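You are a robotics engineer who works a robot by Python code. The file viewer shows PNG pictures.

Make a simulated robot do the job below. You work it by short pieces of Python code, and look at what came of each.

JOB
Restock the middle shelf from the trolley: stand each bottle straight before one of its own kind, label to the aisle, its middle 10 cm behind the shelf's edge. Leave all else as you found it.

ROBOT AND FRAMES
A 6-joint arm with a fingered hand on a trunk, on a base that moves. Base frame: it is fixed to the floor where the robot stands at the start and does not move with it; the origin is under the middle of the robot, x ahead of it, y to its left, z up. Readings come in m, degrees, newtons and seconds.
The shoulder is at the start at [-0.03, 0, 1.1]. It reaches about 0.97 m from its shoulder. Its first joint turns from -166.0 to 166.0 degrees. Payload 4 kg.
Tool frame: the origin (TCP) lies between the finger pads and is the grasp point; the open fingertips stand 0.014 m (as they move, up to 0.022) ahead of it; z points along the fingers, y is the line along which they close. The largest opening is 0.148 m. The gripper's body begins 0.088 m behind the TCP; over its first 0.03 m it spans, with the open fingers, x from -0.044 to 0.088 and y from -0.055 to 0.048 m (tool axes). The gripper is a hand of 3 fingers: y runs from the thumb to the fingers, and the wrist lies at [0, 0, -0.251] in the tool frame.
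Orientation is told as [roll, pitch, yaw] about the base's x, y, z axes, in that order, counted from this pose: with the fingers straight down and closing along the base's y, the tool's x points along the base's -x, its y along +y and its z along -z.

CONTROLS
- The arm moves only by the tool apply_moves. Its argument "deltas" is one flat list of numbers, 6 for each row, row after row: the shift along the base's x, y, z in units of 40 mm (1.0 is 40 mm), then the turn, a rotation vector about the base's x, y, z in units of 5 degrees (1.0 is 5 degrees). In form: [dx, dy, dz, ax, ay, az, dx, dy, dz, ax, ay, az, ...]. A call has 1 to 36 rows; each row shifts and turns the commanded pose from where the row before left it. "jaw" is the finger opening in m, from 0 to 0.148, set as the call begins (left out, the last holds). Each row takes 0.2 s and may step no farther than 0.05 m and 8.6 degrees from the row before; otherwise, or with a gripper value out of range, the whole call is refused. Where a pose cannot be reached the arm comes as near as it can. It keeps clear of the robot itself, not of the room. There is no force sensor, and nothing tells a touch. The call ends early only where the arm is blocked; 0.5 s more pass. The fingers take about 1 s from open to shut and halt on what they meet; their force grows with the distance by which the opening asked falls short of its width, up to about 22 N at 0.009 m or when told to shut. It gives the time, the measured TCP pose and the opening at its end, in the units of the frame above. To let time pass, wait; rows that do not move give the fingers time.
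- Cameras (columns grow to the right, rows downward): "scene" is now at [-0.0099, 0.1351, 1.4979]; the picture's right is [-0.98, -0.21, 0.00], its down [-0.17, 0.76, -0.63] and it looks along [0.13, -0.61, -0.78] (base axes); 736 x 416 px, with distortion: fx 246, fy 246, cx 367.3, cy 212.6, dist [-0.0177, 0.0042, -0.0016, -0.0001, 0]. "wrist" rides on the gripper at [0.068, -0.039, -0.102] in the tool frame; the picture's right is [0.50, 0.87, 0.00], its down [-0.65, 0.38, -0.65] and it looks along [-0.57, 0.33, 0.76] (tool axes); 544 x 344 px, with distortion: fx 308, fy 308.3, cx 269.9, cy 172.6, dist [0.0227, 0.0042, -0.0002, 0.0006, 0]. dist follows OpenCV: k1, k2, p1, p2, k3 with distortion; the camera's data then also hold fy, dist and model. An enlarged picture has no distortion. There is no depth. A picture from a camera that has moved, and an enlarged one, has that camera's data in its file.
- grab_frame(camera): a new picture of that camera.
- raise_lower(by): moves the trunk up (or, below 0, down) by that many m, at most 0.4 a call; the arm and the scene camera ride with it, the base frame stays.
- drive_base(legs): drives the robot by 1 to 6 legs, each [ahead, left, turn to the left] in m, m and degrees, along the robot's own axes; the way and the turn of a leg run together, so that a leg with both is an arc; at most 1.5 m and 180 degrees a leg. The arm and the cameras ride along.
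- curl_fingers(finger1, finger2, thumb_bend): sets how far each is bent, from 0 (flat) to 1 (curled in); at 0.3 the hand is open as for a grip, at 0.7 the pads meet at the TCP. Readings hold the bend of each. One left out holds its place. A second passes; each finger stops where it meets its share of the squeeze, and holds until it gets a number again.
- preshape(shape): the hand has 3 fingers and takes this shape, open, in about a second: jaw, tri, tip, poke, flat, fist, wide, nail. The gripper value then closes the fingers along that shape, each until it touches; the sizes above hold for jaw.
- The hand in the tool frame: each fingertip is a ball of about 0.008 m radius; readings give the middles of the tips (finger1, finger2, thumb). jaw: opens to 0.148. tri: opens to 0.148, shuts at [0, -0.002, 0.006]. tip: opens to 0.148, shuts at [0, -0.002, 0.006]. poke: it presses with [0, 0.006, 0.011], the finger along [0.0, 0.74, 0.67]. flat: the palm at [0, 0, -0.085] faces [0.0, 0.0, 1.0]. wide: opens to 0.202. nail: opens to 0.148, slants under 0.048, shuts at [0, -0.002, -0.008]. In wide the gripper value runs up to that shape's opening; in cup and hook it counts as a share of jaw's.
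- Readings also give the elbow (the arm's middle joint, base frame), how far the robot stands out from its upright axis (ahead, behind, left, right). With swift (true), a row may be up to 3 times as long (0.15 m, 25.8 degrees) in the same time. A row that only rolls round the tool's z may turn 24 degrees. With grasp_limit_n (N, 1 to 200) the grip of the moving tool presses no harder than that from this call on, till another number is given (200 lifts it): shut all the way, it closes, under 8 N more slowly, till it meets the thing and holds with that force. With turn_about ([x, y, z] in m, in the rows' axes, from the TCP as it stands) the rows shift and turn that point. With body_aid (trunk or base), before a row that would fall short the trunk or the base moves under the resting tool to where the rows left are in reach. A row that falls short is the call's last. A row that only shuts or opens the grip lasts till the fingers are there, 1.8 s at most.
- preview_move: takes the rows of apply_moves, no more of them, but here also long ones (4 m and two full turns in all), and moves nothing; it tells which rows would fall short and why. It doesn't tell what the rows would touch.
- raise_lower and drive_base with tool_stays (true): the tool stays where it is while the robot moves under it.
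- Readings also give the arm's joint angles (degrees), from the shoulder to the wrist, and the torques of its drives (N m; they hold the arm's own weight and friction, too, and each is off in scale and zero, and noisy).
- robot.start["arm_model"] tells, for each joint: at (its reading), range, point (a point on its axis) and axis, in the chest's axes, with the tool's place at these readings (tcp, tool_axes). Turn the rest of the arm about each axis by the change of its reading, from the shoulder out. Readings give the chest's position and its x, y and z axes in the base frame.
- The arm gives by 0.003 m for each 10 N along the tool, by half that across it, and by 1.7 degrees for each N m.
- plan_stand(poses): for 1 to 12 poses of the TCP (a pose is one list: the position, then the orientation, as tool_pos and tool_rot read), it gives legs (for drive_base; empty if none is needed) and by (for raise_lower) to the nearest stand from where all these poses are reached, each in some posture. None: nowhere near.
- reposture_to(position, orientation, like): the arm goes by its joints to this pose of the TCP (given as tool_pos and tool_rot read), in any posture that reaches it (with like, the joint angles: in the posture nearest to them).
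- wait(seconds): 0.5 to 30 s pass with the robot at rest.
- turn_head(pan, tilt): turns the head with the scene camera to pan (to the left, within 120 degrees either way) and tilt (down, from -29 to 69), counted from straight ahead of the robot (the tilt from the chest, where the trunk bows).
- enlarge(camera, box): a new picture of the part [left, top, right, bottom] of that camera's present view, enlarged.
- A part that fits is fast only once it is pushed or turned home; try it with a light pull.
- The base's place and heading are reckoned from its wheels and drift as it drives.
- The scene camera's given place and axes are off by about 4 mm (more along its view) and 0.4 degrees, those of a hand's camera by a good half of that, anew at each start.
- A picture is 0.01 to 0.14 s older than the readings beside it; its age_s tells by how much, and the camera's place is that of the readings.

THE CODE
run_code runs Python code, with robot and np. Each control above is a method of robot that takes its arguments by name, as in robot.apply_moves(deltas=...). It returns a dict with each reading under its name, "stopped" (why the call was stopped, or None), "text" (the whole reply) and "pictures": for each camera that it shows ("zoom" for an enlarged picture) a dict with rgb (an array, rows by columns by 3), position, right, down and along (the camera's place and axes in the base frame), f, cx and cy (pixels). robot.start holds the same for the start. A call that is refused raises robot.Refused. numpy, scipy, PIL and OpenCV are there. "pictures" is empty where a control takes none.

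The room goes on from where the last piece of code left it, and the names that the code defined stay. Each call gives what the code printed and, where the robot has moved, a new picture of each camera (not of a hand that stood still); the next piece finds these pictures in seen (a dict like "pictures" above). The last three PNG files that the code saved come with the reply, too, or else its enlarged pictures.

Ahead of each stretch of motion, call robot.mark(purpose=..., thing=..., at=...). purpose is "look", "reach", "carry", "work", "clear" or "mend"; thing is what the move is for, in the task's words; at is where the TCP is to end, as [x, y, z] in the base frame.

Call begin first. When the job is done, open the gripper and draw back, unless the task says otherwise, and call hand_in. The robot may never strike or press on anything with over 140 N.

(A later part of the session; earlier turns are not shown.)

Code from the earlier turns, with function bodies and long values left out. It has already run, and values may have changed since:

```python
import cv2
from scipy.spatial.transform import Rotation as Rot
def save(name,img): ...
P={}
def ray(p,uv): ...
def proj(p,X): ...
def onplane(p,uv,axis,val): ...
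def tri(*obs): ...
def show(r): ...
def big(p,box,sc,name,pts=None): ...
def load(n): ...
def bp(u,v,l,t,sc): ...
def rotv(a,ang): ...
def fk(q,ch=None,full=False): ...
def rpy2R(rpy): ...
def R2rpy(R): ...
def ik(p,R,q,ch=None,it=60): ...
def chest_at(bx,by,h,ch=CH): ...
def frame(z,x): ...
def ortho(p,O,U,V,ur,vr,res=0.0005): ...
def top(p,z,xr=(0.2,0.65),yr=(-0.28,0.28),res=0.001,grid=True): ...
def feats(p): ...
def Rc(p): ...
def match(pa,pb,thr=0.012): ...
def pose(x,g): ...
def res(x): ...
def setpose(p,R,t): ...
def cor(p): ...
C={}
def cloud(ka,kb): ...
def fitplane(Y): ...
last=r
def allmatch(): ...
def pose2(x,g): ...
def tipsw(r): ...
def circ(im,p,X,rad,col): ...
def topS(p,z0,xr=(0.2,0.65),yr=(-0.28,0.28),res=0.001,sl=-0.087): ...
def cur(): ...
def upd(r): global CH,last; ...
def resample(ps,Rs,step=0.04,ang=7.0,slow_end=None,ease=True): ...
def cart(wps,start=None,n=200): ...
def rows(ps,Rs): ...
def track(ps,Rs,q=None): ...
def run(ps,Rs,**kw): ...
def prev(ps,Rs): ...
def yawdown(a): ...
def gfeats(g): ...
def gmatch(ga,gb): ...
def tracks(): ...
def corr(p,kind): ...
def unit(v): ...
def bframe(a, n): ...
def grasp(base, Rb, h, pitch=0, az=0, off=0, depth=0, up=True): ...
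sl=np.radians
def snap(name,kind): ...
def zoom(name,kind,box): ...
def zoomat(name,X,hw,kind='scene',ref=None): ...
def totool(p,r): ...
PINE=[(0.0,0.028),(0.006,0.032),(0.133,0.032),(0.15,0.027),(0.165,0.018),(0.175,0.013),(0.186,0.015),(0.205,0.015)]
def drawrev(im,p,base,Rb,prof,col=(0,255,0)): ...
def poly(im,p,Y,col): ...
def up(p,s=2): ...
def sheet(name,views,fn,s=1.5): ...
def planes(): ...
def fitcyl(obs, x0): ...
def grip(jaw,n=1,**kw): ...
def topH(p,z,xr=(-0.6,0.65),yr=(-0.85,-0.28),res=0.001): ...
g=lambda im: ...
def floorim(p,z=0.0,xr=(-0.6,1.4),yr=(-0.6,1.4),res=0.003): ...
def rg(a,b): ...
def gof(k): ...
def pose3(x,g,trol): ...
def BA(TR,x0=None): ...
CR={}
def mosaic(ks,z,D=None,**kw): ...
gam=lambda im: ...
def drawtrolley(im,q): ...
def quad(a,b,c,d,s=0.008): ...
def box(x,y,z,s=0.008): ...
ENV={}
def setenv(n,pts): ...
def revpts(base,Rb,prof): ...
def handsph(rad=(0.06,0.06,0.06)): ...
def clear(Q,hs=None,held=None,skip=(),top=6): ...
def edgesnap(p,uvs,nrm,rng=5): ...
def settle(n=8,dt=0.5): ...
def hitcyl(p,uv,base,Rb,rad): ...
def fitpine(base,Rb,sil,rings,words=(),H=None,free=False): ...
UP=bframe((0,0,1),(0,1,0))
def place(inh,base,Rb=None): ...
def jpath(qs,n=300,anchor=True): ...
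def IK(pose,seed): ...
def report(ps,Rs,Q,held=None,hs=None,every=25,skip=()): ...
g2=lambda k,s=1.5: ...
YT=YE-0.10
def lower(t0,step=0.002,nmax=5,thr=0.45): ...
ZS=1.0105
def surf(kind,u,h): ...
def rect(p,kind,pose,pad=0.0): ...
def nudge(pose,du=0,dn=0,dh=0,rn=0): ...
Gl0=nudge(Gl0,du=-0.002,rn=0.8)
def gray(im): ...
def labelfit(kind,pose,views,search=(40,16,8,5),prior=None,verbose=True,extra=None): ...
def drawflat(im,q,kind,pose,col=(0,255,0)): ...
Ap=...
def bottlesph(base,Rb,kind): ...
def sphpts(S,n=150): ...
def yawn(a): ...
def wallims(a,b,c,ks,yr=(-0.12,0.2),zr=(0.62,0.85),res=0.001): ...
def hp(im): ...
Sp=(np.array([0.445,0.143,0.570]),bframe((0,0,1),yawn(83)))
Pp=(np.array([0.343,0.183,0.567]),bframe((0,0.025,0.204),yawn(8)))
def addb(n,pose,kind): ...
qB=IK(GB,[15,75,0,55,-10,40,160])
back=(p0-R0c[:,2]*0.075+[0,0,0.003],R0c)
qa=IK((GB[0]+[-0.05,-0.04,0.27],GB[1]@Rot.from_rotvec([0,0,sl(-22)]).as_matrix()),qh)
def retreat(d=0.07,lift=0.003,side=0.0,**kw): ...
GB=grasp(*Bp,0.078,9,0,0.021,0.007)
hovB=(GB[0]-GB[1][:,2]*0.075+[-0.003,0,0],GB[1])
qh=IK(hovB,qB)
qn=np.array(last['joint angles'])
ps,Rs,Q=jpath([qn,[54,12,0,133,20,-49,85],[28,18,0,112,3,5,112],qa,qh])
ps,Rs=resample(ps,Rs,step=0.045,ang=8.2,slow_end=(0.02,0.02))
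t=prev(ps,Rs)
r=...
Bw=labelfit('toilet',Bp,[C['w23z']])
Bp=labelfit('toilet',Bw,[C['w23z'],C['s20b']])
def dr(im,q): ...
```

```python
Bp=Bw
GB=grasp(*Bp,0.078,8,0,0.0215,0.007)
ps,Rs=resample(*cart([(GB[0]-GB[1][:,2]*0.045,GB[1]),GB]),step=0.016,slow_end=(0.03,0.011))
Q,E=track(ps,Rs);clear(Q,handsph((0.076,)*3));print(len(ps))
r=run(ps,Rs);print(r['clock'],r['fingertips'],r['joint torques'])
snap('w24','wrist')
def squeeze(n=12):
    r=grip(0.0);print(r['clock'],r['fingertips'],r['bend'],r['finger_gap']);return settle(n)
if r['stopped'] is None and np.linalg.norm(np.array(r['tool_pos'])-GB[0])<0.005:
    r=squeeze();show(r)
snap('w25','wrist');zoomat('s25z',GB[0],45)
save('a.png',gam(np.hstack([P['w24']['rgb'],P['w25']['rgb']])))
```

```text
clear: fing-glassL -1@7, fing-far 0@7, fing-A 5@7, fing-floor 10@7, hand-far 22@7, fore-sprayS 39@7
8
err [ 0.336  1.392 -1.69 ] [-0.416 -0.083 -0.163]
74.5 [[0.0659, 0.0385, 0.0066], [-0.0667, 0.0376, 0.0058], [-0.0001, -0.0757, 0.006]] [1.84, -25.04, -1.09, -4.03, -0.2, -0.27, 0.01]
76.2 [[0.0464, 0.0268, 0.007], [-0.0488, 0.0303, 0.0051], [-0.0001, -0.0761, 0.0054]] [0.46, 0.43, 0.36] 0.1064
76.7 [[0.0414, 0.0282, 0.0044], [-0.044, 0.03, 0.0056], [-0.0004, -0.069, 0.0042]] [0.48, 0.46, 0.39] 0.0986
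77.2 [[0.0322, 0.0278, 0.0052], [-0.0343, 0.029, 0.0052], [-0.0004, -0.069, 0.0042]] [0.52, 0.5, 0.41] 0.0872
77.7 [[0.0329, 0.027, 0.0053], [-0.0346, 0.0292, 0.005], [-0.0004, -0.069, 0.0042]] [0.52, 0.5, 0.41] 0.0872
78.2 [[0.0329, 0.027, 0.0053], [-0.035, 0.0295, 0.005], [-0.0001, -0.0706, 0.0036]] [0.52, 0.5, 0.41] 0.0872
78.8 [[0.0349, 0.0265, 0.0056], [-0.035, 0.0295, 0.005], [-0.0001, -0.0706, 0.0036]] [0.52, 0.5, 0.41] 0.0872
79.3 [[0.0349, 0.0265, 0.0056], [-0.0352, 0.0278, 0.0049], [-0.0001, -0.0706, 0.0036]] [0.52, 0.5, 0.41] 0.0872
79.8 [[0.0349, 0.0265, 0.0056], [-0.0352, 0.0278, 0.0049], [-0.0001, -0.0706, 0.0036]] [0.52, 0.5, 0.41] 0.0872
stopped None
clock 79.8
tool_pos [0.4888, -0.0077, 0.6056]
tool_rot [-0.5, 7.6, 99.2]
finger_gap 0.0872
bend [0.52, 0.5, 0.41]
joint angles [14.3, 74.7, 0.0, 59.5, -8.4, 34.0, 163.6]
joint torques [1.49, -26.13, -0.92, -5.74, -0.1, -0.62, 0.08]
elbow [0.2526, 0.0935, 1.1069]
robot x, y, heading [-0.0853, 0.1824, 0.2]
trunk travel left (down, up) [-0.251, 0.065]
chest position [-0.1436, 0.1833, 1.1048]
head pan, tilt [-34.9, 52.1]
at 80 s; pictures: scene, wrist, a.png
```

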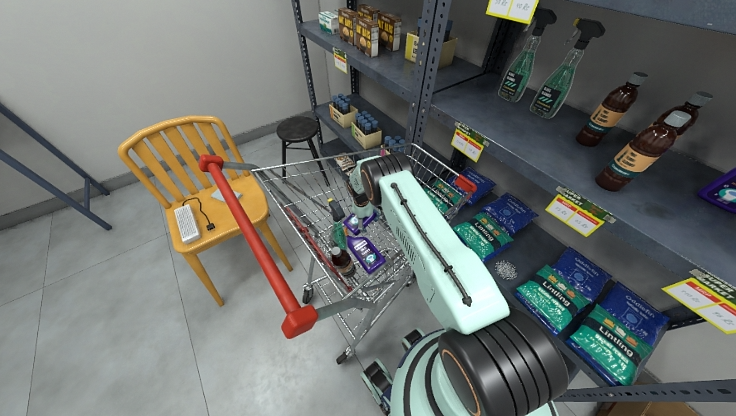

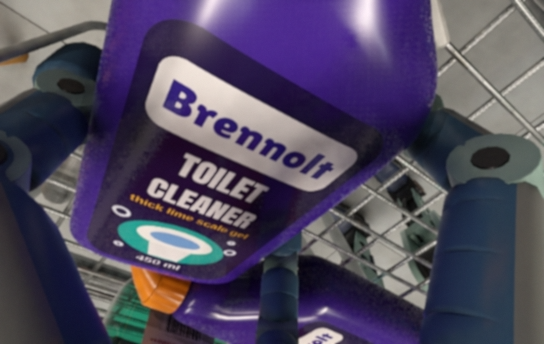

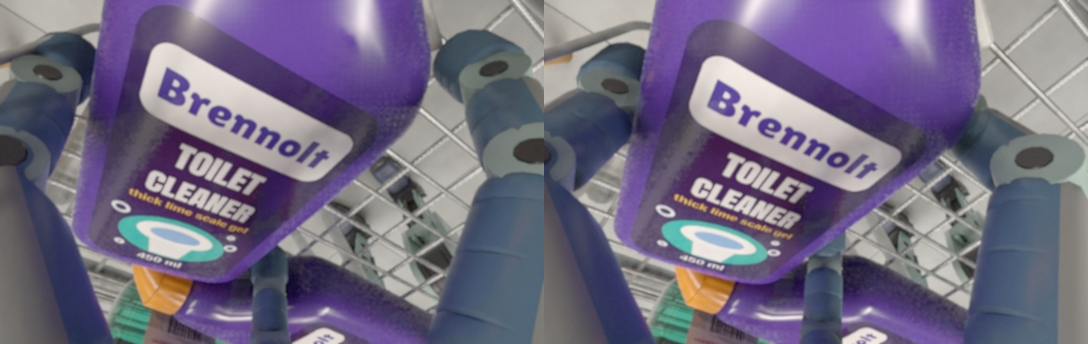

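```python
def settle(n=8,dt=0.5):
    r=last
    for i in range(n):
        g0=r['finger_gap'];b0=np.array(r['bend']);r=upd(robot.wait(seconds=dt));print(r['clock'],r['fingertips'],r['bend'],r['finger_gap'])
        if abs(r['finger_gap']-g0)<0.0006 and abs(np.array(r['bend'])-b0).max()<0.011: break
    return r
def inhand(pose): 
    p0,R0c=cur();return (R0c.T@(pose[0]-p0),R0c.T@pose[1])
def world(inh):
    p0,R0c=cur();return (p0+R0c@inh[0],R0c@inh[1])
I0=inhand(labelfit('toilet',Bp,[C['w25']]));print(I0)
p0,R0c=cur()
robot.mark(purpose='carry',thing='toilet cleaner bottle',at=[-0.387,-0.456,1.09])
ps,Rs=resample(*cart([(p0+[-0.004,-0.001,0.015],R0c),(p0+[-0.02,-0.012,0.07],R0c)]),step=0.014)
r=run(ps,Rs);print(r['clock'],r['fingertips'],r['bend'],r['joint torques'])
snap('w26','wrist')
INH=inhand(labelfit('toilet',world(I0),[C['w26']]));print(INH)
```

```text
toilet n [55] med mm 0.05 base [0.499 0.071 0.593] up [ 0.126 -0.952  0.28 ] normal [-0.064  0.274  0.96 ]
(array([-0.077, -0.023,  0.002]), array([[ 0.024, -0.151,  0.988],
       [-1.   ,  0.011,  0.026],
       [-0.015, -0.988, -0.151]]))
err [0.7 0.2 0.4] [-0.395 -0.063 -0.3  ]
81.6 [[0.0328, 0.0265, 0.005], [-0.0351, 0.0273, 0.006], [0.0003, -0.0702, 0.0035]] [0.52, 0.5, 0.41] [1.83, -27.07, -1.11, -5.59, -0.23, -0.19, 0.04]
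toilet n [55] med mm 0.06 base [0.482 0.059 0.662] up [ 0.11  -0.946  0.305] normal [-0.07   0.299  0.952]
(array([-0.077, -0.024,  0.004]), array([[ 0.033, -0.171,  0.985],
       [-0.999,  0.014,  0.036],
       [-0.02 , -0.985, -0.17 ]]))
at 82 s; pictures: scene, wrist
```

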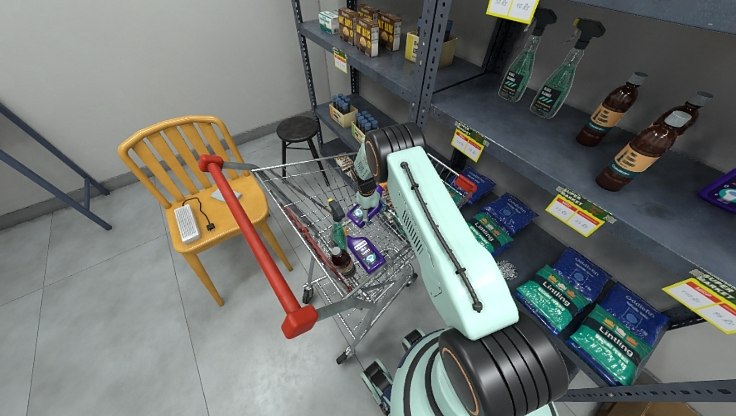

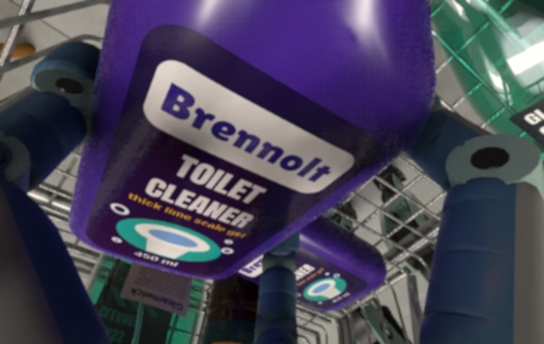

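```python
PR=[0.03,0.03,0.002,0.01,0.01,0.1]
T2=labelfit('toilet',(np.array([-0.388,-0.627,ZS]),UP),[CR['z0b'],C['w18d'],C['w19']],prior=PR)
T1=labelfit('toilet',(np.array([-0.235,-0.627,ZS]),UP),[CR['z0b'],C['s7d'],C['w19'],C['w22']],prior=PR)
G1=labelfit('glass',(np.array([0.415,-0.645,ZS]),UP),[CR['z11'],C['s7a']],prior=PR)
G2=labelfit('glass',(np.array([0.275,-0.645,ZS]),UP),[CR['z11'],C['s7a']],prior=PR)
def yawed(a): return Rot.from_euler('z',a,degrees=True).as_matrix()@UP
xt=float(T2[0][0])
qn=np.array(last['joint angles']);p0,R0c=cur();held=bottlesph(*INH,'toilet')
q1=IK((p0+[-0.04,-0.02,0.17],R0c@Rot.from_rotvec([0,0,sl(-12)]).as_matrix()),qn)
q4=IK(place(INH,(-0.06,-0.335,ZS+0.045),yawed(4)),[85,15,0,140,0,-60,95])
q5=IK(place(INH,(-0.25,-0.33,ZS+0.028),yawed(-6)),[110,25,0,135,-20,-65,100])
pre=place(INH,(xt+0.012,-0.375,ZS+0.024));qpre=IK(pre,[125,40,0,115,-35,-60,110])
print(q1,q4,q5,qpre,sep='\n')
ps,Rs,Q=jpath([qn,q1,[28,17,0,110,2,8,112],[47,9,0,128,6,-42,92],q4,q5,qpre]);report(ps,Rs,Q,held,every=25)
ps,Rs=resample(ps,Rs,step=0.04,ang=7.5);print(len(ps));t=prev(ps,Rs);print(t)
```

```text
toilet n [0, 54, 36] med mm 0.40 base [-0.387 -0.625  1.01 ] up [-0.004 -0.006  1.   ] normal [0.015 1.    0.006]
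toilet n [0, 0, 0, 51] med mm 0.23 base [-0.232 -0.623  1.013] up [ 0.001 -0.001  1.   ] normal [0.009 1.    0.001]
glass n [53, 53] med mm 0.41 base [ 0.408 -0.628  1.019] up [-0.008  0.007  1.   ] normal [ 0.007  1.    -0.007]
glass n [53, 53] med mm 0.39 base [ 0.27  -0.628  1.02 ] up [-0.011  0.012  1.   ] normal [ 0.006  1.    -0.012]
[ 19.681  39.897   0.     88.824  -6.135  38.874 144.431]
[ 88.373   7.738   0.    144.638  -3.229 -53.18   98.351]
[116.36   17.141   0.    141.793 -23.74  -59.7   105.286]
[131.613  32.033   0.    119.743 -49.344 -60.175 118.211]
clear: bottle-board 19@58, bottle-upper 28@54, fing-board 35@58, bottle-far 38@0, fing-far 43@0, fing-A 46@0
[ 16.  63.   0.  73.  -9.  32. 163.] [ 0.469 -0.02   0.676] [ 0.03  -0.136 -0.99 ]
[ 19.  45.   0.  85.  -7.  39. 150.] [ 0.442 -0.035  0.809] [ 0.014 -0.136 -0.991]
[ 22.  31.   0.  96.  -4.  34. 134.] [ 0.421 -0.05   0.899] [ 0.133 -0.154 -0.979]
[ 26.  20.   0. 106.   1.  16. 118.] [ 0.432 -0.085  0.982] [ 0.422 -0.263 -0.868]
[ 31.  15.   0. 114.   3.  -2. 107.] [ 0.42  -0.138  1.034] [ 0.588 -0.413 -0.695]
[ 37.  11.   0. 121.   5. -24.  97.] [ 0.39  -0.204  1.101] [ 0.679 -0.599 -0.425]
[ 45.   9.   0. 127.   6. -40.  92.] [ 0.325 -0.261  1.15 ] [ 0.635 -0.745 -0.205]
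[ 54.   9.   0. 133.   5. -45.  92.] [ 0.229 -0.303  1.142] [ 0.506 -0.843 -0.181]
[ 66.   8.   0. 139.   3. -49.  94.] [ 0.112 -0.329  1.123] [ 0.34  -0.918 -0.206]
[ 80.   8.   0. 144.  -0. -51.  97.] [-0.011 -0.341  1.119] [ 0.156 -0.966 -0.206]
[ 96.   9.   0. 144.  -7. -55. 100.] [-0.138 -0.348  1.141] [-0.025 -0.99  -0.139]
[116.  17.   0. 142. -24. -60. 105.] [-0.273 -0.337  1.116] [-0.123 -0.978 -0.17 ]
[132.  32.   0. 120. -49. -60. 118.] [-0.397 -0.384  1.112] [-0.02  -0.985 -0.17 ]
38
every row is in reach
fingertips at the last pose, as now bent (base frame): [[-0.422, -0.395, 1.144], [-0.426, -0.384, 1.077], [-0.326, -0.389, 1.108]]
at 82 s; pictures: scene, wrist
```

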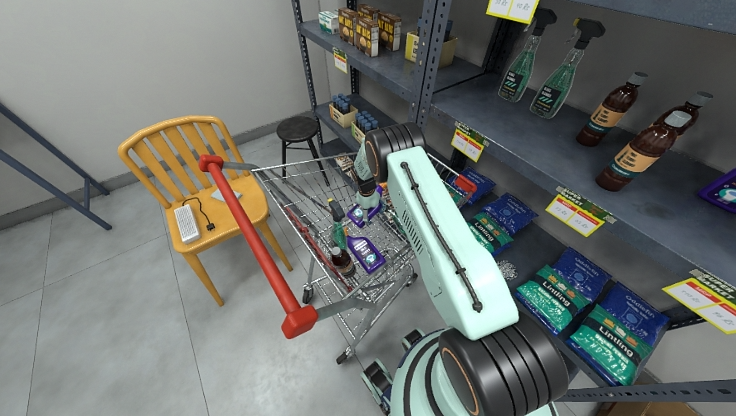

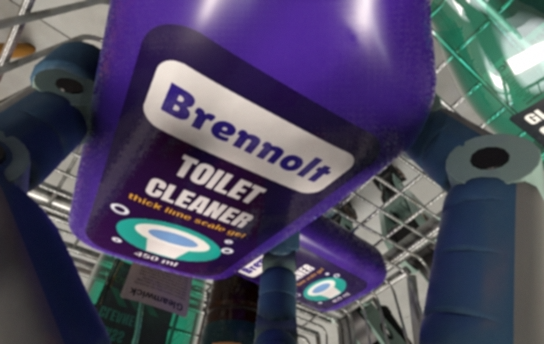

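```python
ps,Rs,Q=jpath([qn,q1,[28,17,0,110,2,8,112],[47,9,0,128,6,-42,92],[68,7,0,139,3,-51,94],q4,q5,qpre]);clear(Q[::4],None,held)
ps,Rs=resample(ps,Rs,step=0.043,ang=8.1);print(len(ps));t=prev(ps,Rs);print(t)
if t.startswith('every'):
    r=run(ps,Rs);show(r);print(r['fingertips'])
    snap('w27','wrist');I0=INH
    INH=inhand(labelfit('toilet',world(I0),[C['w27']]));print(INH)
```

```text
clear: bottle-board 19@72, bottle-upper 29@68, fing-board 35@72, bottle-far 38@0, fing-far 43@0, fing-A 46@0
35
every row is in reach
fingertips at the last pose, as now bent (base frame): [[-0.422, -0.395, 1.144], [-0.426, -0.384, 1.077], [-0.327, -0.389, 1.108]]
err [ 0.098 -0.97   0.754] [0.174 0.105 0.08 ]
stopped None
clock 89.0
tool_pos [-0.3971, -0.3848, 1.1123]
tool_rot [12.4, 79.8, 101.5]
finger_gap 0.0858
bend [0.53, 0.5, 0.41]
joint angles [131.7, 31.9, 0.0, 119.6, -49.7, -59.9, 118.4]
joint torques [3.41, -18.31, -0.99, -7.24, 0.91, -1.95, 0.06]
elbow [-0.2177, 0.0115, 1.4173]
robot x, y, heading [-0.0853, 0.1824, 0.2]
trunk travel left (down, up) [-0.251, 0.065]
chest position [-0.1436, 0.1832, 1.1048]
head pan, tilt [-34.9, 52.1]
[[0.0316, 0.0247, 0.0053], [-0.0361, 0.025, 0.0043], [0.0003, -0.0702, 0.0035]]
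toilet n [55] med mm 0.05 base [-0.375 -0.379  1.035] up [-0.015  0.044  0.999] normal [ 0.022  0.999 -0.044]
(array([-0.077, -0.025,  0.007]), array([[ 0.054, -0.216,  0.975],
       [-0.999, -0.011,  0.053],
       [-0.   , -0.976, -0.216]]))
at 89 s; pictures: scene, wrist
```

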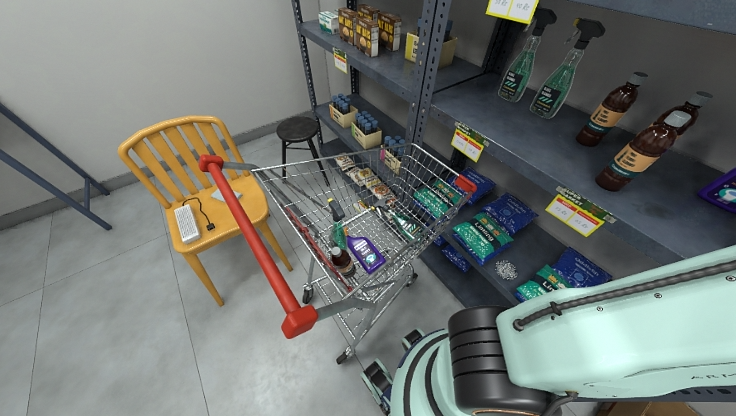

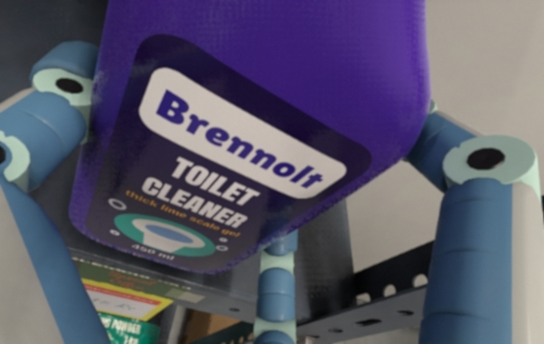

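```python
e=ortho(C['w27'],(0,0,1.012),(-1,0,0),(0,-1,0),(0.33,0.56),(0.3,0.42),0.0003).copy()
cv2.line(e,(0,int((0.42-0.356)/0.0003)),(30,int((0.42-0.356)/0.0003)),(255,0,0),1);cv2.line(e,(380,int((0.42-0.356)/0.0003)),(420,int((0.42-0.356)/0.0003)),(255,0,0),1)
save('a.png',gam(e))
def setdown(INH,xt,kind,nmax=4):
    F=place(INH,(xt,YT,ZS+0.0005));t0=last['joint torques'][5]
    b=world(INH)[0]
    wps=[place(INH,(xt+(b[0]-xt)*0.25,YT+0.025,ZS+0.018)),place(INH,(xt,YT,ZS+0.009)),F]
    ps,Rs=resample(*cart(wps),step=0.022,ang=3,slow_end=(0.010,0.005))
    Q,E=track(ps,Rs);print(len(ps),E.max(),Q[-1]);clear(Q,None,bottlesph(*INH,kind))
    robot.mark(purpose='carry',thing={'toilet':'toilet cleaner bottle','pine':'pine floor cleaner bottle','glass':'glass cleaner bottle'}[kind],at=[float(v) for v in F[0]])
    r=run(ps,Rs);print(r['clock'],r['joint torques'],t0)
    if abs(r['joint torques'][5])>abs(t0)-0.45: r=lower(t0,0.002,nmax)
    return r
r=setdown(INH,-0.387,'toilet');show(r)
snap('w28','wrist');pp=labelfit('toilet',world(INH),[C['w28']])
```

```text
10 6.59812579579762e-06 [126.387  40.696   0.    104.438 -49.974 -52.146 122.507]
clear: bottle-board -4@9, fing-board 15@9, hand-posts 27@8, fing-posts 31@9, bottle-upper 34@0, hand-board 53@9
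err [-0.227  0.011  1.741] [-0.142 -0.048  0.173]
91.1 [2.5, -17.88, -1.0, -4.84, 0.1, -0.86, -0.02] -1.95
stopped None
clock 91.1
tool_pos [-0.4083, -0.4658, 1.0904]
tool_rot [13.8, 77.3, 104.3]
finger_gap 0.0859
bend [0.53, 0.5, 0.41]
joint angles [126.5, 40.7, 0.0, 104.2, -50.2, -52.3, 122.7]
joint torques [2.5, -17.88, -1.0, -4.84, 0.1, -0.86, -0.02]
elbow [-0.2333, -0.0386, 1.3807]
robot x, y, heading [-0.0853, 0.1824, 0.2]
trunk travel left (down, up) [-0.251, 0.065]
chest position [-0.1438, 0.1835, 1.1049]
head pan, tilt [-34.9, 52.1]
toilet n [55] med mm 0.06 base [-0.387 -0.457  1.012] up [0.    0.012 1.   ] normal [-0.     1.    -0.012]
at 91 s; pictures: scene, wrist, a.png
```

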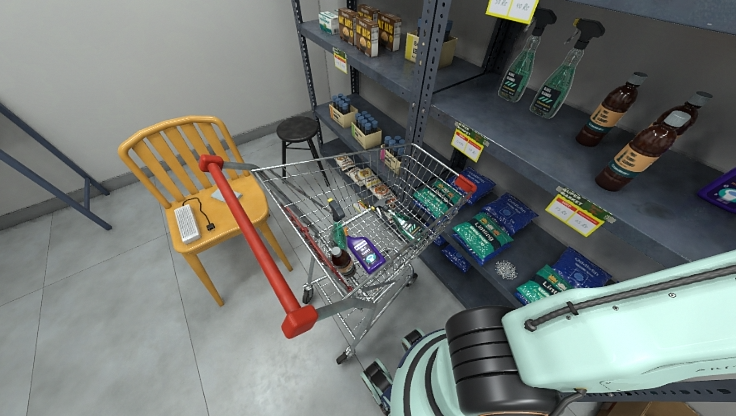

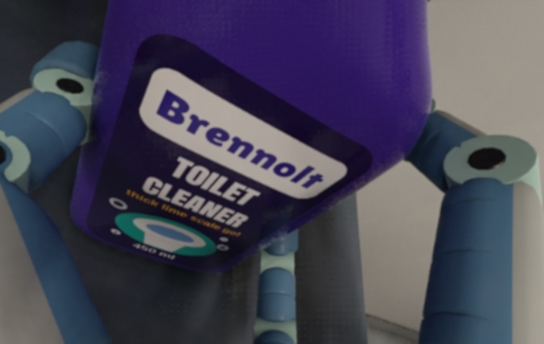

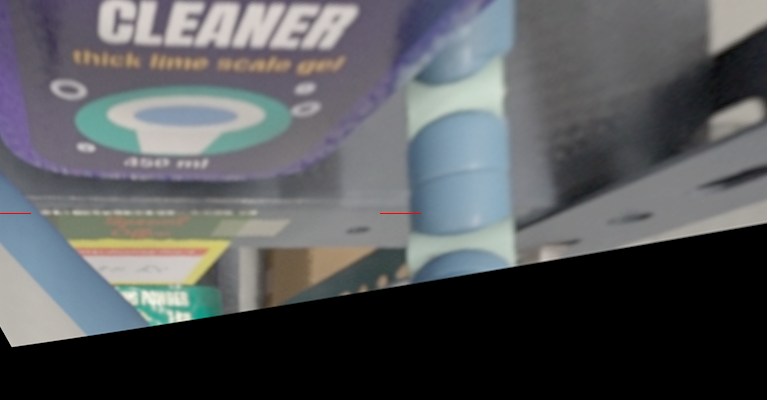

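```python
zoomat('s28a',[0.38,0.10,0.64],48);zoomat('s28g',[0.39,-0.13,0.63],42);zoomat('s28s',[0.42,0.16,0.72],48)
Ap=labelfit('toilet',Ap,[C['s28a']],prior=[0.03,0.03,0.001,0.02,0.4,0.02])
Gp=labelfit('glass',Gl0,[C['s28g']],prior=[0.03,0.03,0.001,0.02,0.1,0.02])
addb('A',Ap,'toilet');addb('glassL',Gp,'glass');addb('toi2',((-0.387,YT,ZS),UP),'toilet')
# spray's place from the close hand view of its two labels and outline
def dr(im,q): drawflat(im,q,'toilet',Ap);drawflat(im,q,'glass',Gp);drawflat(im,q,'glass',Sp);drawrev(im,q,*Pp,PINE)
sheet('a.png',[C['s28a'],C['s28g'],C['s28s'],C['w23'],C['z2'],C['z3']],dr,1.6)
for az,pitch,off,h in [(0,4,0.0215,0.076),(5,4,0.0215,0.074),(5,2,0.023,0.072)]:
    GA=grasp(*Ap,h,pitch,az,off,0.004);q=IK(GA,[12,65,0,90,0,20,75]);print(az,pitch,GA[0],GA[1][:,2],q.round(0));clear([q],handsph((0.076,)*3))
```

```text
toilet n [55] med mm 0.02 base [0.279 0.081 0.597] up [ 1.    -0.001  0.002] normal [-0.002  0.112  0.994]
glass n [53] med mm 0.13 base [ 0.265 -0.145  0.619] up [ 0.994  0.112 -0.006] normal [-0.008  0.124  0.992]
0 4 [0.355 0.059 0.596] [-0.068 -0.112 -0.991] [ 11.  65.   0.  91. -17.  18.  97.]
clear: hand-sprayS -18@0, fore-sprayS 0@0, fing-A 2@0, fing-floor 5@0, fing-pineS 11@0, fing-sprayS 33@0
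5 4 [0.353 0.059 0.594] [-0.068 -0.025 -0.997] [13. 65.  0. 91. -1. 19. 78.]
clear: hand-sprayS -13@0, fing-floor 0@0, fing-A 3@0, fing-pineS 10@0, fore-sprayS 17@0, fing-sprayS 37@0
5 2 [0.351 0.058 0.594] [-0.033 -0.025 -0.999] [13. 65.  0. 93.  1. 15. 76.]
clear: hand-sprayS -10@0, fing-A 1@0, fing-floor 2@0, fing-pineS 11@0, fore-sprayS 25@0, fing-near 37@0
at 91 s; pictures: a.png
```

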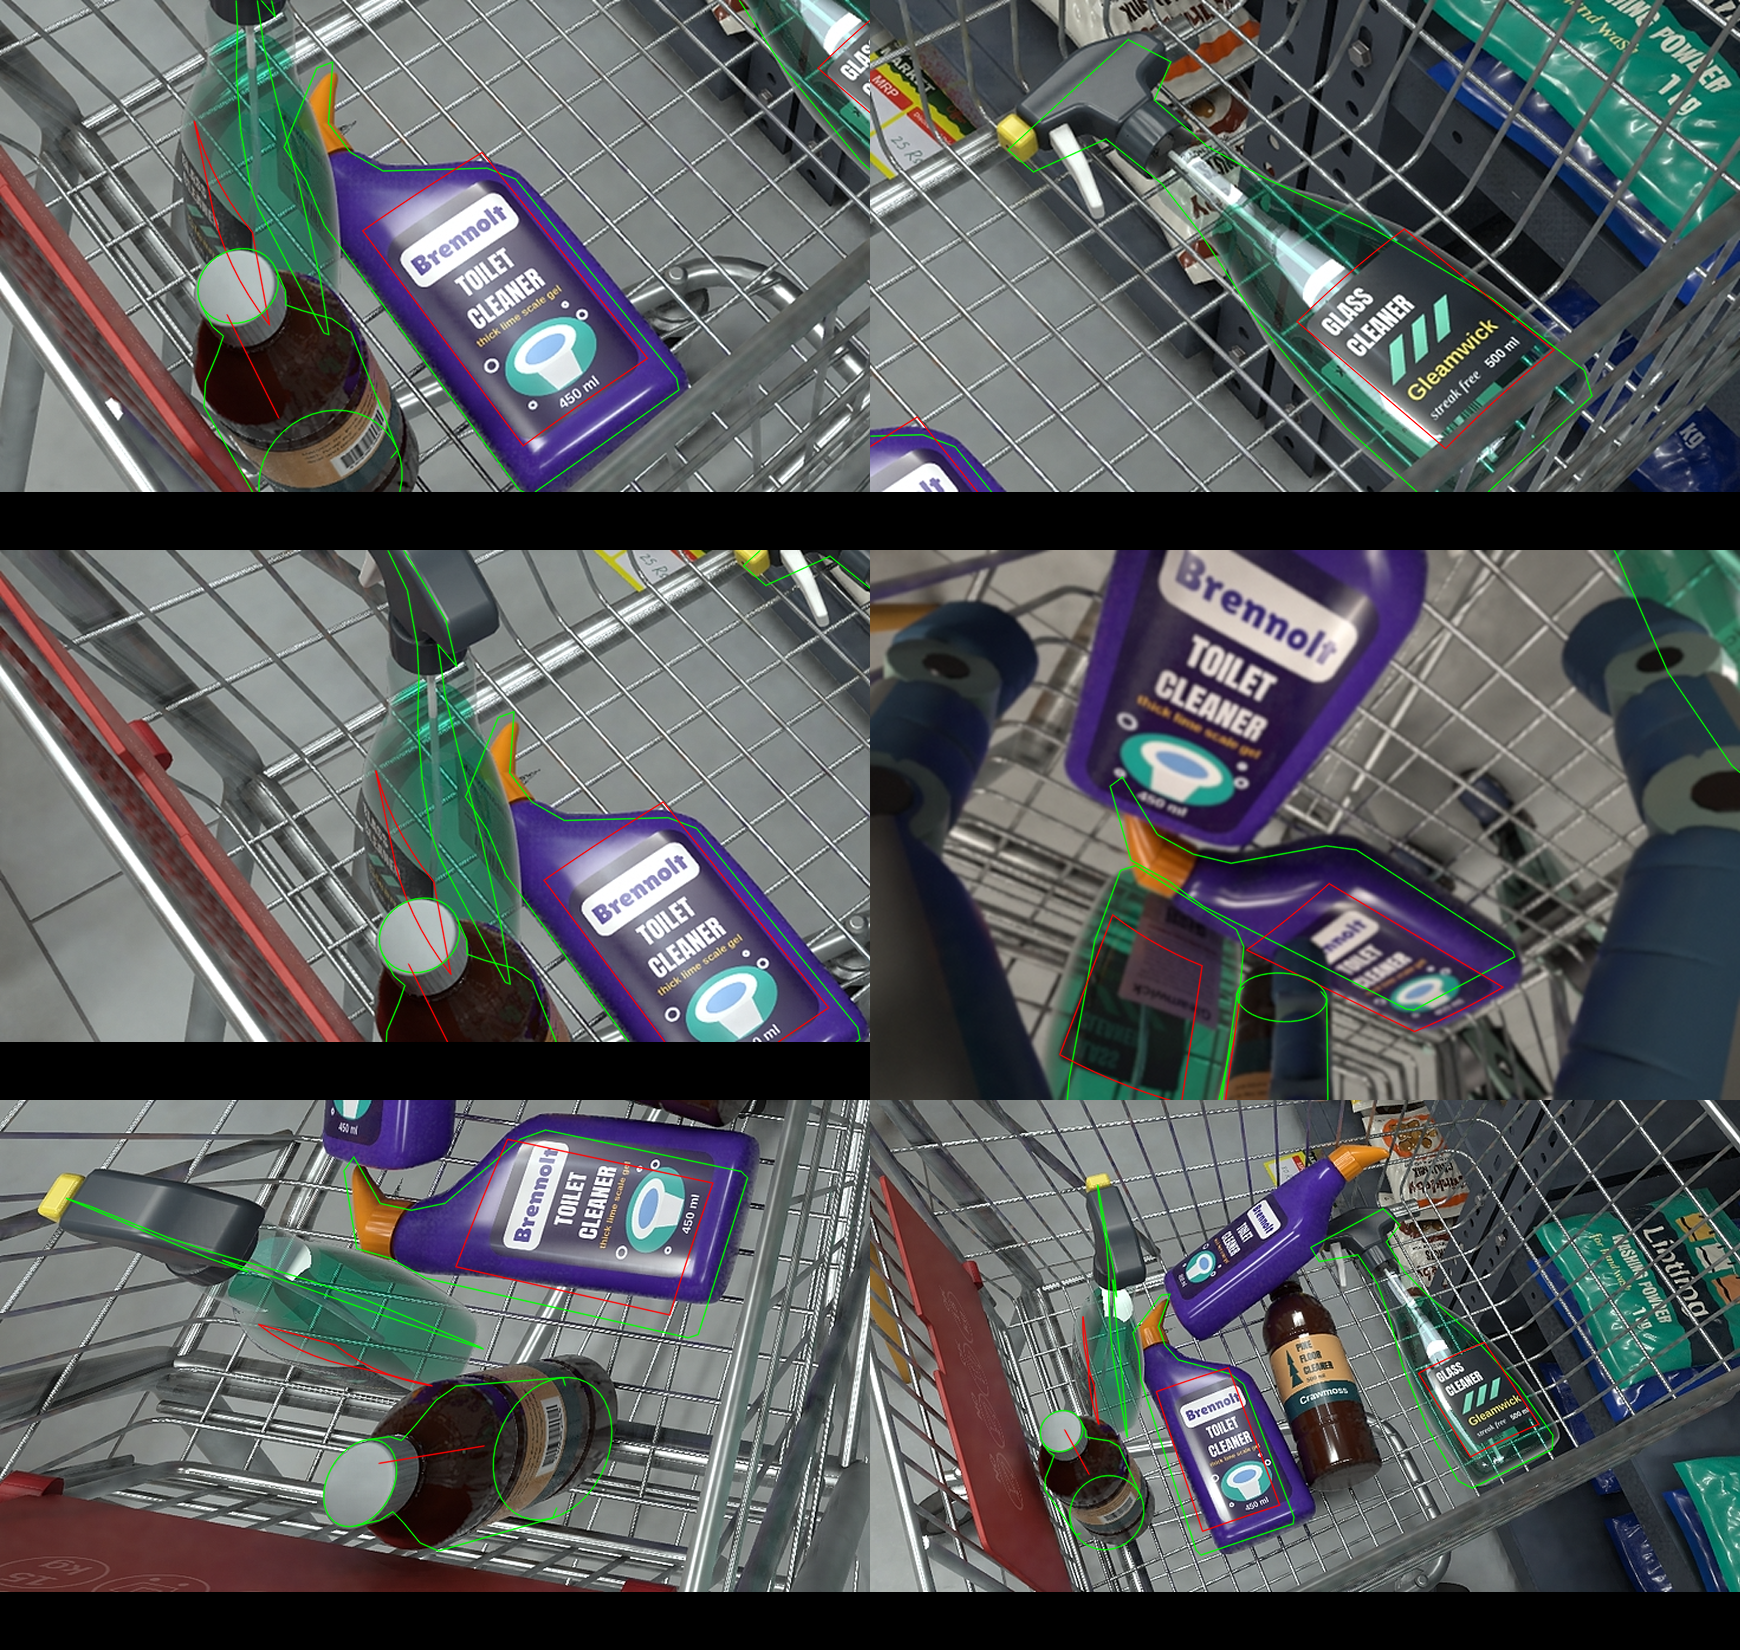

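```python
robot.mark(purpose='clear',thing='toilet cleaner bottle',at=[float(v) for v in cur()[0]-cur()[1][:,2]*0.07])
r=upd(robot.curl_fingers(finger1=0.37,finger2=0.37,thumb_bend=0.31));print(r['clock'],r['fingertips'],r['bend'],r['joint torques'])
snap('w29','wrist');pp=labelfit('toilet',pp,[C['w29']]);print(inhand(pp))
```

```text
92.4 [[0.0588, 0.0369, 0.0065], [-0.0593, 0.0354, 0.0058], [0.0005, -0.0858, 0.0032]] [0.37, 0.37, 0.31] [3.48, -19.18, -1.08, -5.42, 0.46, -0.91, -0.06]
toilet n [55] med mm 0.06 base [-0.393 -0.46   1.011] up [-0.002 -0.001  1.   ] normal [0.049 0.999 0.001]
(array([-0.075, -0.019,  0.012]), array([[ 0.066, -0.213,  0.975],
       [-0.997, -0.064,  0.054],
       [ 0.05 , -0.975, -0.216]]))
at 92 s; pictures: scene, wrist
```

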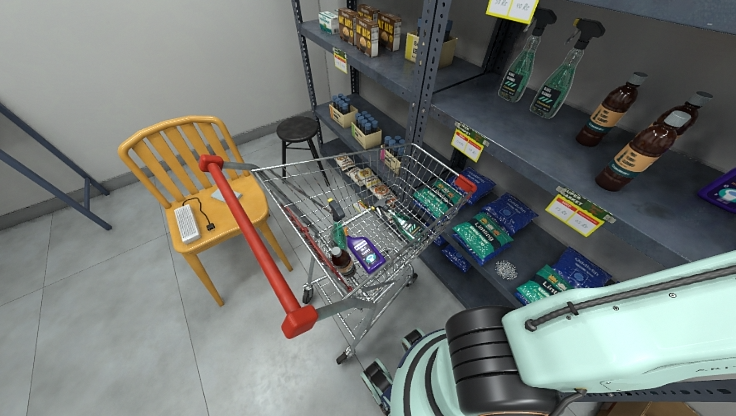

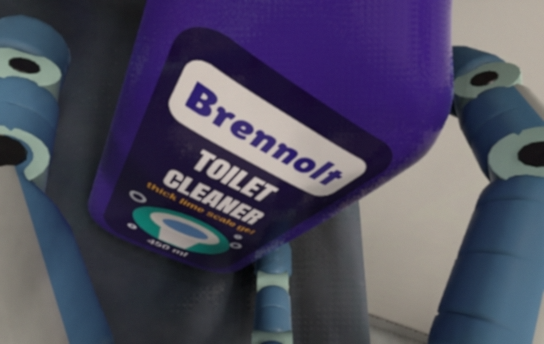

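```python
p0,R0c=cur();z=R0c[:,2];y=R0c[:,1]
ps,Rs=resample(*cart([(p0+y*0.006-z*0.004,R0c),(p0+y*0.008-z*0.03,R0c),(p0+y*0.006-z*0.075,R0c)]),step=0.018,slow_end=None)
ps=np.vstack([ps[:1],[p0+y*0.005-z*0.001],ps[2:]]) if len(ps)>4 else ps
r=run(ps,Rs);snap('w30','wrist');pp=labelfit('toilet',pp,[C['w30']]);TOI2=pp
addb('toi2',pp,'toilet');del ENV['A'];addb('A',Ap,'toilet')
GG=grasp(*Gp,0.075,5,2,0.021,0.006);qG=IK(GG,[35,70,0,75,0,25,50]);print(GG[0],GG[1][:,2],qG);clear([qG],handsph((0.076,)*3))
hovG=(GG[0]-GG[1][:,2]*0.08+[0,0.003,0],GG[1]);qh=IK(hovG,qG)
qa=IK((GG[0]+[0.03,0.03,0.30],GG[1]@Rot.from_rotvec([0,sl(8),0]).as_matrix()),qh);print(qa,qh)
qn=np.array(last['joint angles'])
ps,Rs,Q=jpath([qn,[115,15,0,143,-22,-58,104],[85,7,0,144,-3,-52,96],[52,10,0,131,4,-36,80],qa,qh]);report(ps,Rs,Q,None,handsph((0.076,)*3),every=30)
ps,Rs=resample(ps,Rs,step=0.046,ang=8.2,slow_end=(0.02,0.02));t=prev(ps,Rs);print(len(ps),t)
```

```text
err [-1.    -0.825  2.006] [-0.005  0.022 -0.097]
toilet n [54] med mm 0.08 base [-0.393 -0.459  1.012] up [-0.001  0.002  1.   ] normal [ 0.049  0.999 -0.002]
[ 0.342 -0.158  0.614] [-0.082 -0.099 -0.992] [32.082 69.484  0.    74.522 -5.389 29.636 56.756]
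clear: fing-front -0@0, fing-glassL 1@0, fing-floor 2@0, fing-near 23@0, hand-glassL 48@0, hand-front 70@0
[32.591 32.407  0.    91.428  3.454 43.464 49.041] [31.471 58.725  0.    82.153 -5.046 32.785 56.922]
clear: fing-posts 17@0, fing-board 18@0, fing-toi2 35@0, fing-near 49@59, fing-front 59@59, fing-pine1 60@18
[133.  34.   0. 115. -55. -57. 122.] [-0.416 -0.392  1.105] [ 0.001 -0.976 -0.216]
[116.  16.   0. 143. -24. -58. 105.] [-0.273 -0.33   1.115] [-0.134 -0.973 -0.189]
[ 96.   9.   0. 144.  -8. -55.  99.] [-0.135 -0.35   1.147] [-0.012 -0.991 -0.13 ]
[ 78.   7.   0. 143.  -1. -50.  94.] [ 0.002 -0.338  1.121] [ 0.183 -0.96  -0.214]
[ 64.   8.   0. 139.   2. -44.  87.] [ 0.131 -0.318  1.107] [ 0.37  -0.888 -0.273]
[ 53.  10.   0. 132.   4. -37.  81.] [ 0.24  -0.29   1.098] [ 0.509 -0.792 -0.336]
[ 45.  13.   0. 122.   4. -17.  71.] [ 0.316 -0.253  1.055] [ 0.535 -0.638 -0.554]
[ 38.  19.   0. 109.   4.  13.  59.] [ 0.354 -0.189  0.99 ] [ 0.372 -0.373 -0.85 ]
[34. 27.  0. 97.  4. 39. 51.] [ 0.361 -0.135  0.943] [ 0.126 -0.137 -0.983]
[32. 38.  0. 88.  2. 43. 50.] [ 0.377 -0.134  0.871] [ 0.022 -0.079 -0.997]
[31. 59.  0. 82. -5. 33. 57.] [ 0.348 -0.147  0.694] [-0.082 -0.099 -0.992]
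34 every row is in reach
fingertips at the last pose, as now bent (base frame): [[0.41, -0.176, 0.683], [0.293, -0.189, 0.694], [0.339, -0.069, 0.679]]
at 94 s; pictures: scene, wrist
```

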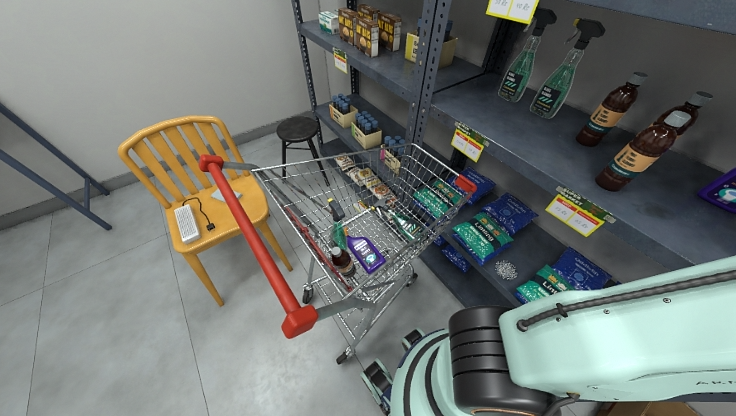

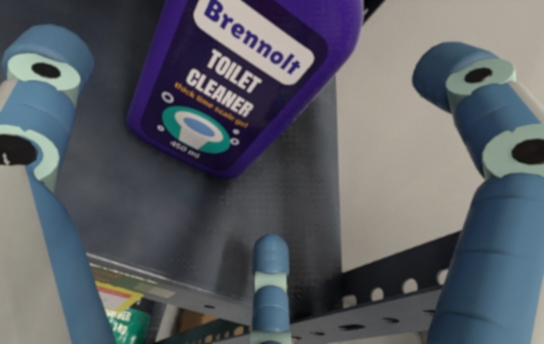

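```python
robot.mark(purpose='reach',thing='lying glass cleaner bottle',at=[float(v) for v in GG[0]])
r=run(ps,Rs,jaw=0.136);show(r);print(r['fingertips'])
snap('w31','wrist');zoom('w31z','wrist',[40,0,380,215]);snap('s31','scene')
Gw=labelfit('glass',Gp,[C['w31z']]);Gj=labelfit('glass',Gw,[C['w31z'],C['s28g']])
def dr(im,q): drawflat(im,q,'glass',Gw);drawtrolley(im,q)
sheet('a.png',[C['w31']],dr,2.2)
```

```text
err [-0.8    1.196 -0.94 ] [ 0.064  0.103 -0.085]
stopped None
clock 101.0
tool_pos [0.3473, -0.1461, 0.6927]
tool_rot [5.1, -5.4, -174.1]
finger_gap 0.1364
bend [0.33, 0.33, 0.33]
joint angles [31.5, 58.8, 0.0, 82.1, -5.0, 32.9, 56.9]
joint torques [2.68, -23.33, -0.91, -3.47, -0.17, -0.11, 0.0]
elbow [0.1997, 0.0055, 1.2176]
robot x, y, heading [-0.0853, 0.1824, 0.2]
trunk travel left (down, up) [-0.251, 0.065]
chest position [-0.1436, 0.1834, 1.1049]
head pan, tilt [-34.9, 52.1]
[[0.0663, 0.0372, 0.0064], [-0.0665, 0.038, 0.0057], [-0.0006, -0.0757, 0.0055]]
glass n [51] med mm 0.09 base [ 0.264 -0.147  0.618] up [ 0.994  0.104 -0.018] normal [0.    0.162 0.987]
glass n [51, 53] med mm 0.06 base [ 0.265 -0.146  0.618] up [ 0.994  0.105 -0.009] normal [-0.008  0.159  0.987]
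at 101 s; pictures: scene, wrist, a.png
```

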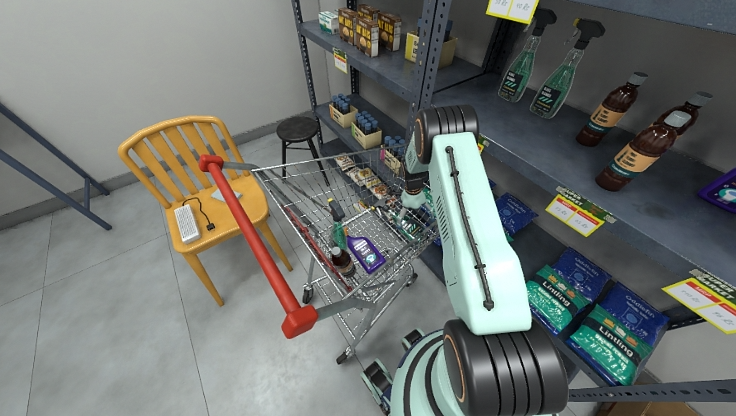

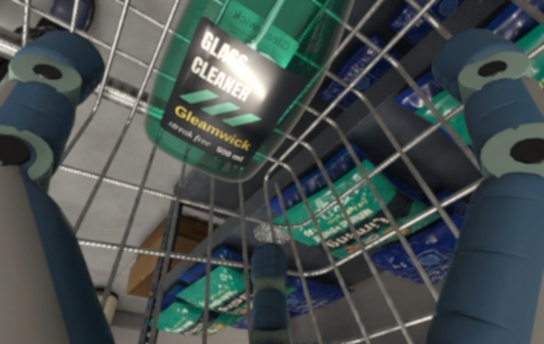

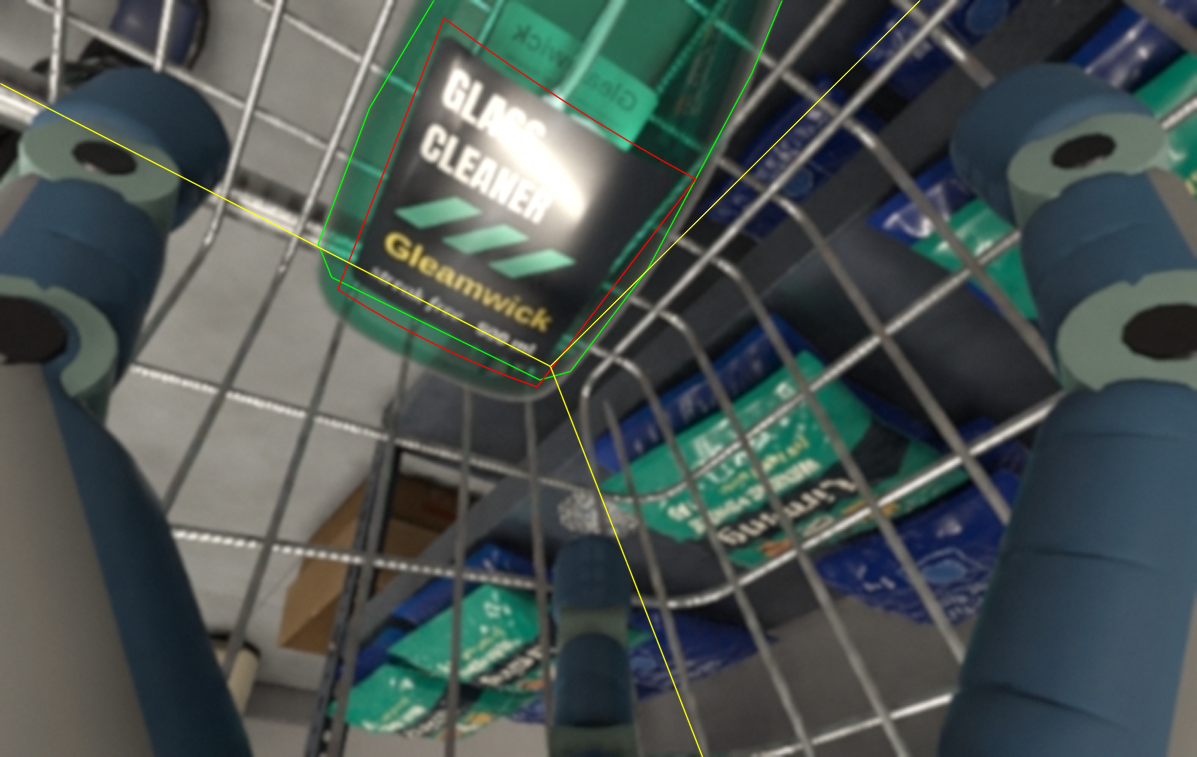

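```python
Gp=Gj
GG=grasp(*Gp,0.074,5,2,0.0205,0.006)
ps,Rs=resample(*cart([(GG[0]-GG[1][:,2]*0.045,GG[1]),GG]),step=0.018,slow_end=(0.03,0.011))
r=run(ps,Rs);print(r['clock'],r['fingertips'],r['joint torques'])
snap('w32','wrist')
if r['stopped'] is None and np.linalg.norm(np.array(r['tool_pos'])-GG[0])<0.005:
    r=squeeze();show(r)
snap('w33','wrist')
I0=inhand(labelfit('glass',Gp,[C['w33']]));print(I0)
save('a.png',gam(np.hstack([P['w32']['rgb'],P['w33']['rgb']])))
```

```text
err [ 0.76  -0.941 -1.038] [ 0.093 -0.143  0.313]
102.9 [[0.0663, 0.0372, 0.0064], [-0.0665, 0.038, 0.0057], [-0.0006, -0.0757, 0.0055]] [2.7, -23.01, -0.76, -3.49, -0.13, -0.05, -0.02]
104.8 [[0.0471, 0.0271, 0.0059], [-0.05, 0.0284, 0.0058], [-0.0002, -0.0739, 0.0056]] [0.45, 0.43, 0.37] 0.106
105.3 [[0.0414, 0.023, 0.0056], [-0.05, 0.0284, 0.0058], [-0.0002, -0.0739, 0.0056]] [0.49, 0.43, 0.37] 0.1018
105.8 [[0.0363, 0.0217, 0.0064], [-0.05, 0.0284, 0.0058], [-0.0002, -0.0739, 0.0056]] [0.52, 0.43, 0.37] 0.097
106.3 [[0.0267, 0.0255, 0.0046], [-0.0362, 0.029, 0.0058], [-0.0002, -0.0662, 0.0047]] [0.55, 0.5, 0.42] 0.0837
106.8 [[0.0272, 0.0236, 0.0054], [-0.0363, 0.0285, 0.006], [-0.0002, -0.0662, 0.0047]] [0.55, 0.5, 0.42] 0.0826
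107.3 [[0.0272, 0.0236, 0.0054], [-0.0361, 0.0277, 0.0055], [0.0004, -0.0674, 0.0045]] [0.55, 0.5, 0.42] 0.0826
stopped None
clock 107.3
tool_pos [0.3409, -0.1597, 0.6115]
tool_rot [7.2, -5.6, -174.3]
finger_gap 0.0826
bend [0.55, 0.5, 0.42]
joint angles [31.5, 69.3, 0.0, 75.5, -9.6, 28.1, 61.3]
joint torques [2.8, -25.2, -0.75, -4.23, -0.1, -0.22, 0.04]
elbow [0.2095, -0.0059, 1.1476]
robot x, y, heading [-0.0853, 0.1824, 0.2]
trunk travel left (down, up) [-0.251, 0.065]
chest position [-0.1435, 0.1833, 1.1048]
head pan, tilt [-34.9, 52.1]
glass n [53] med mm 0.10 base [ 0.26  -0.143  0.617] up [ 1.     0.031 -0.002] normal [-0.003  0.139  0.99 ]
(array([-0.079, -0.024, -0.001]), array([[ 0.081, -0.085,  0.993],
       [-0.997, -0.014,  0.08 ],
       [ 0.007, -0.996, -0.086]]))
at 107 s; pictures: scene, wrist, a.png
```

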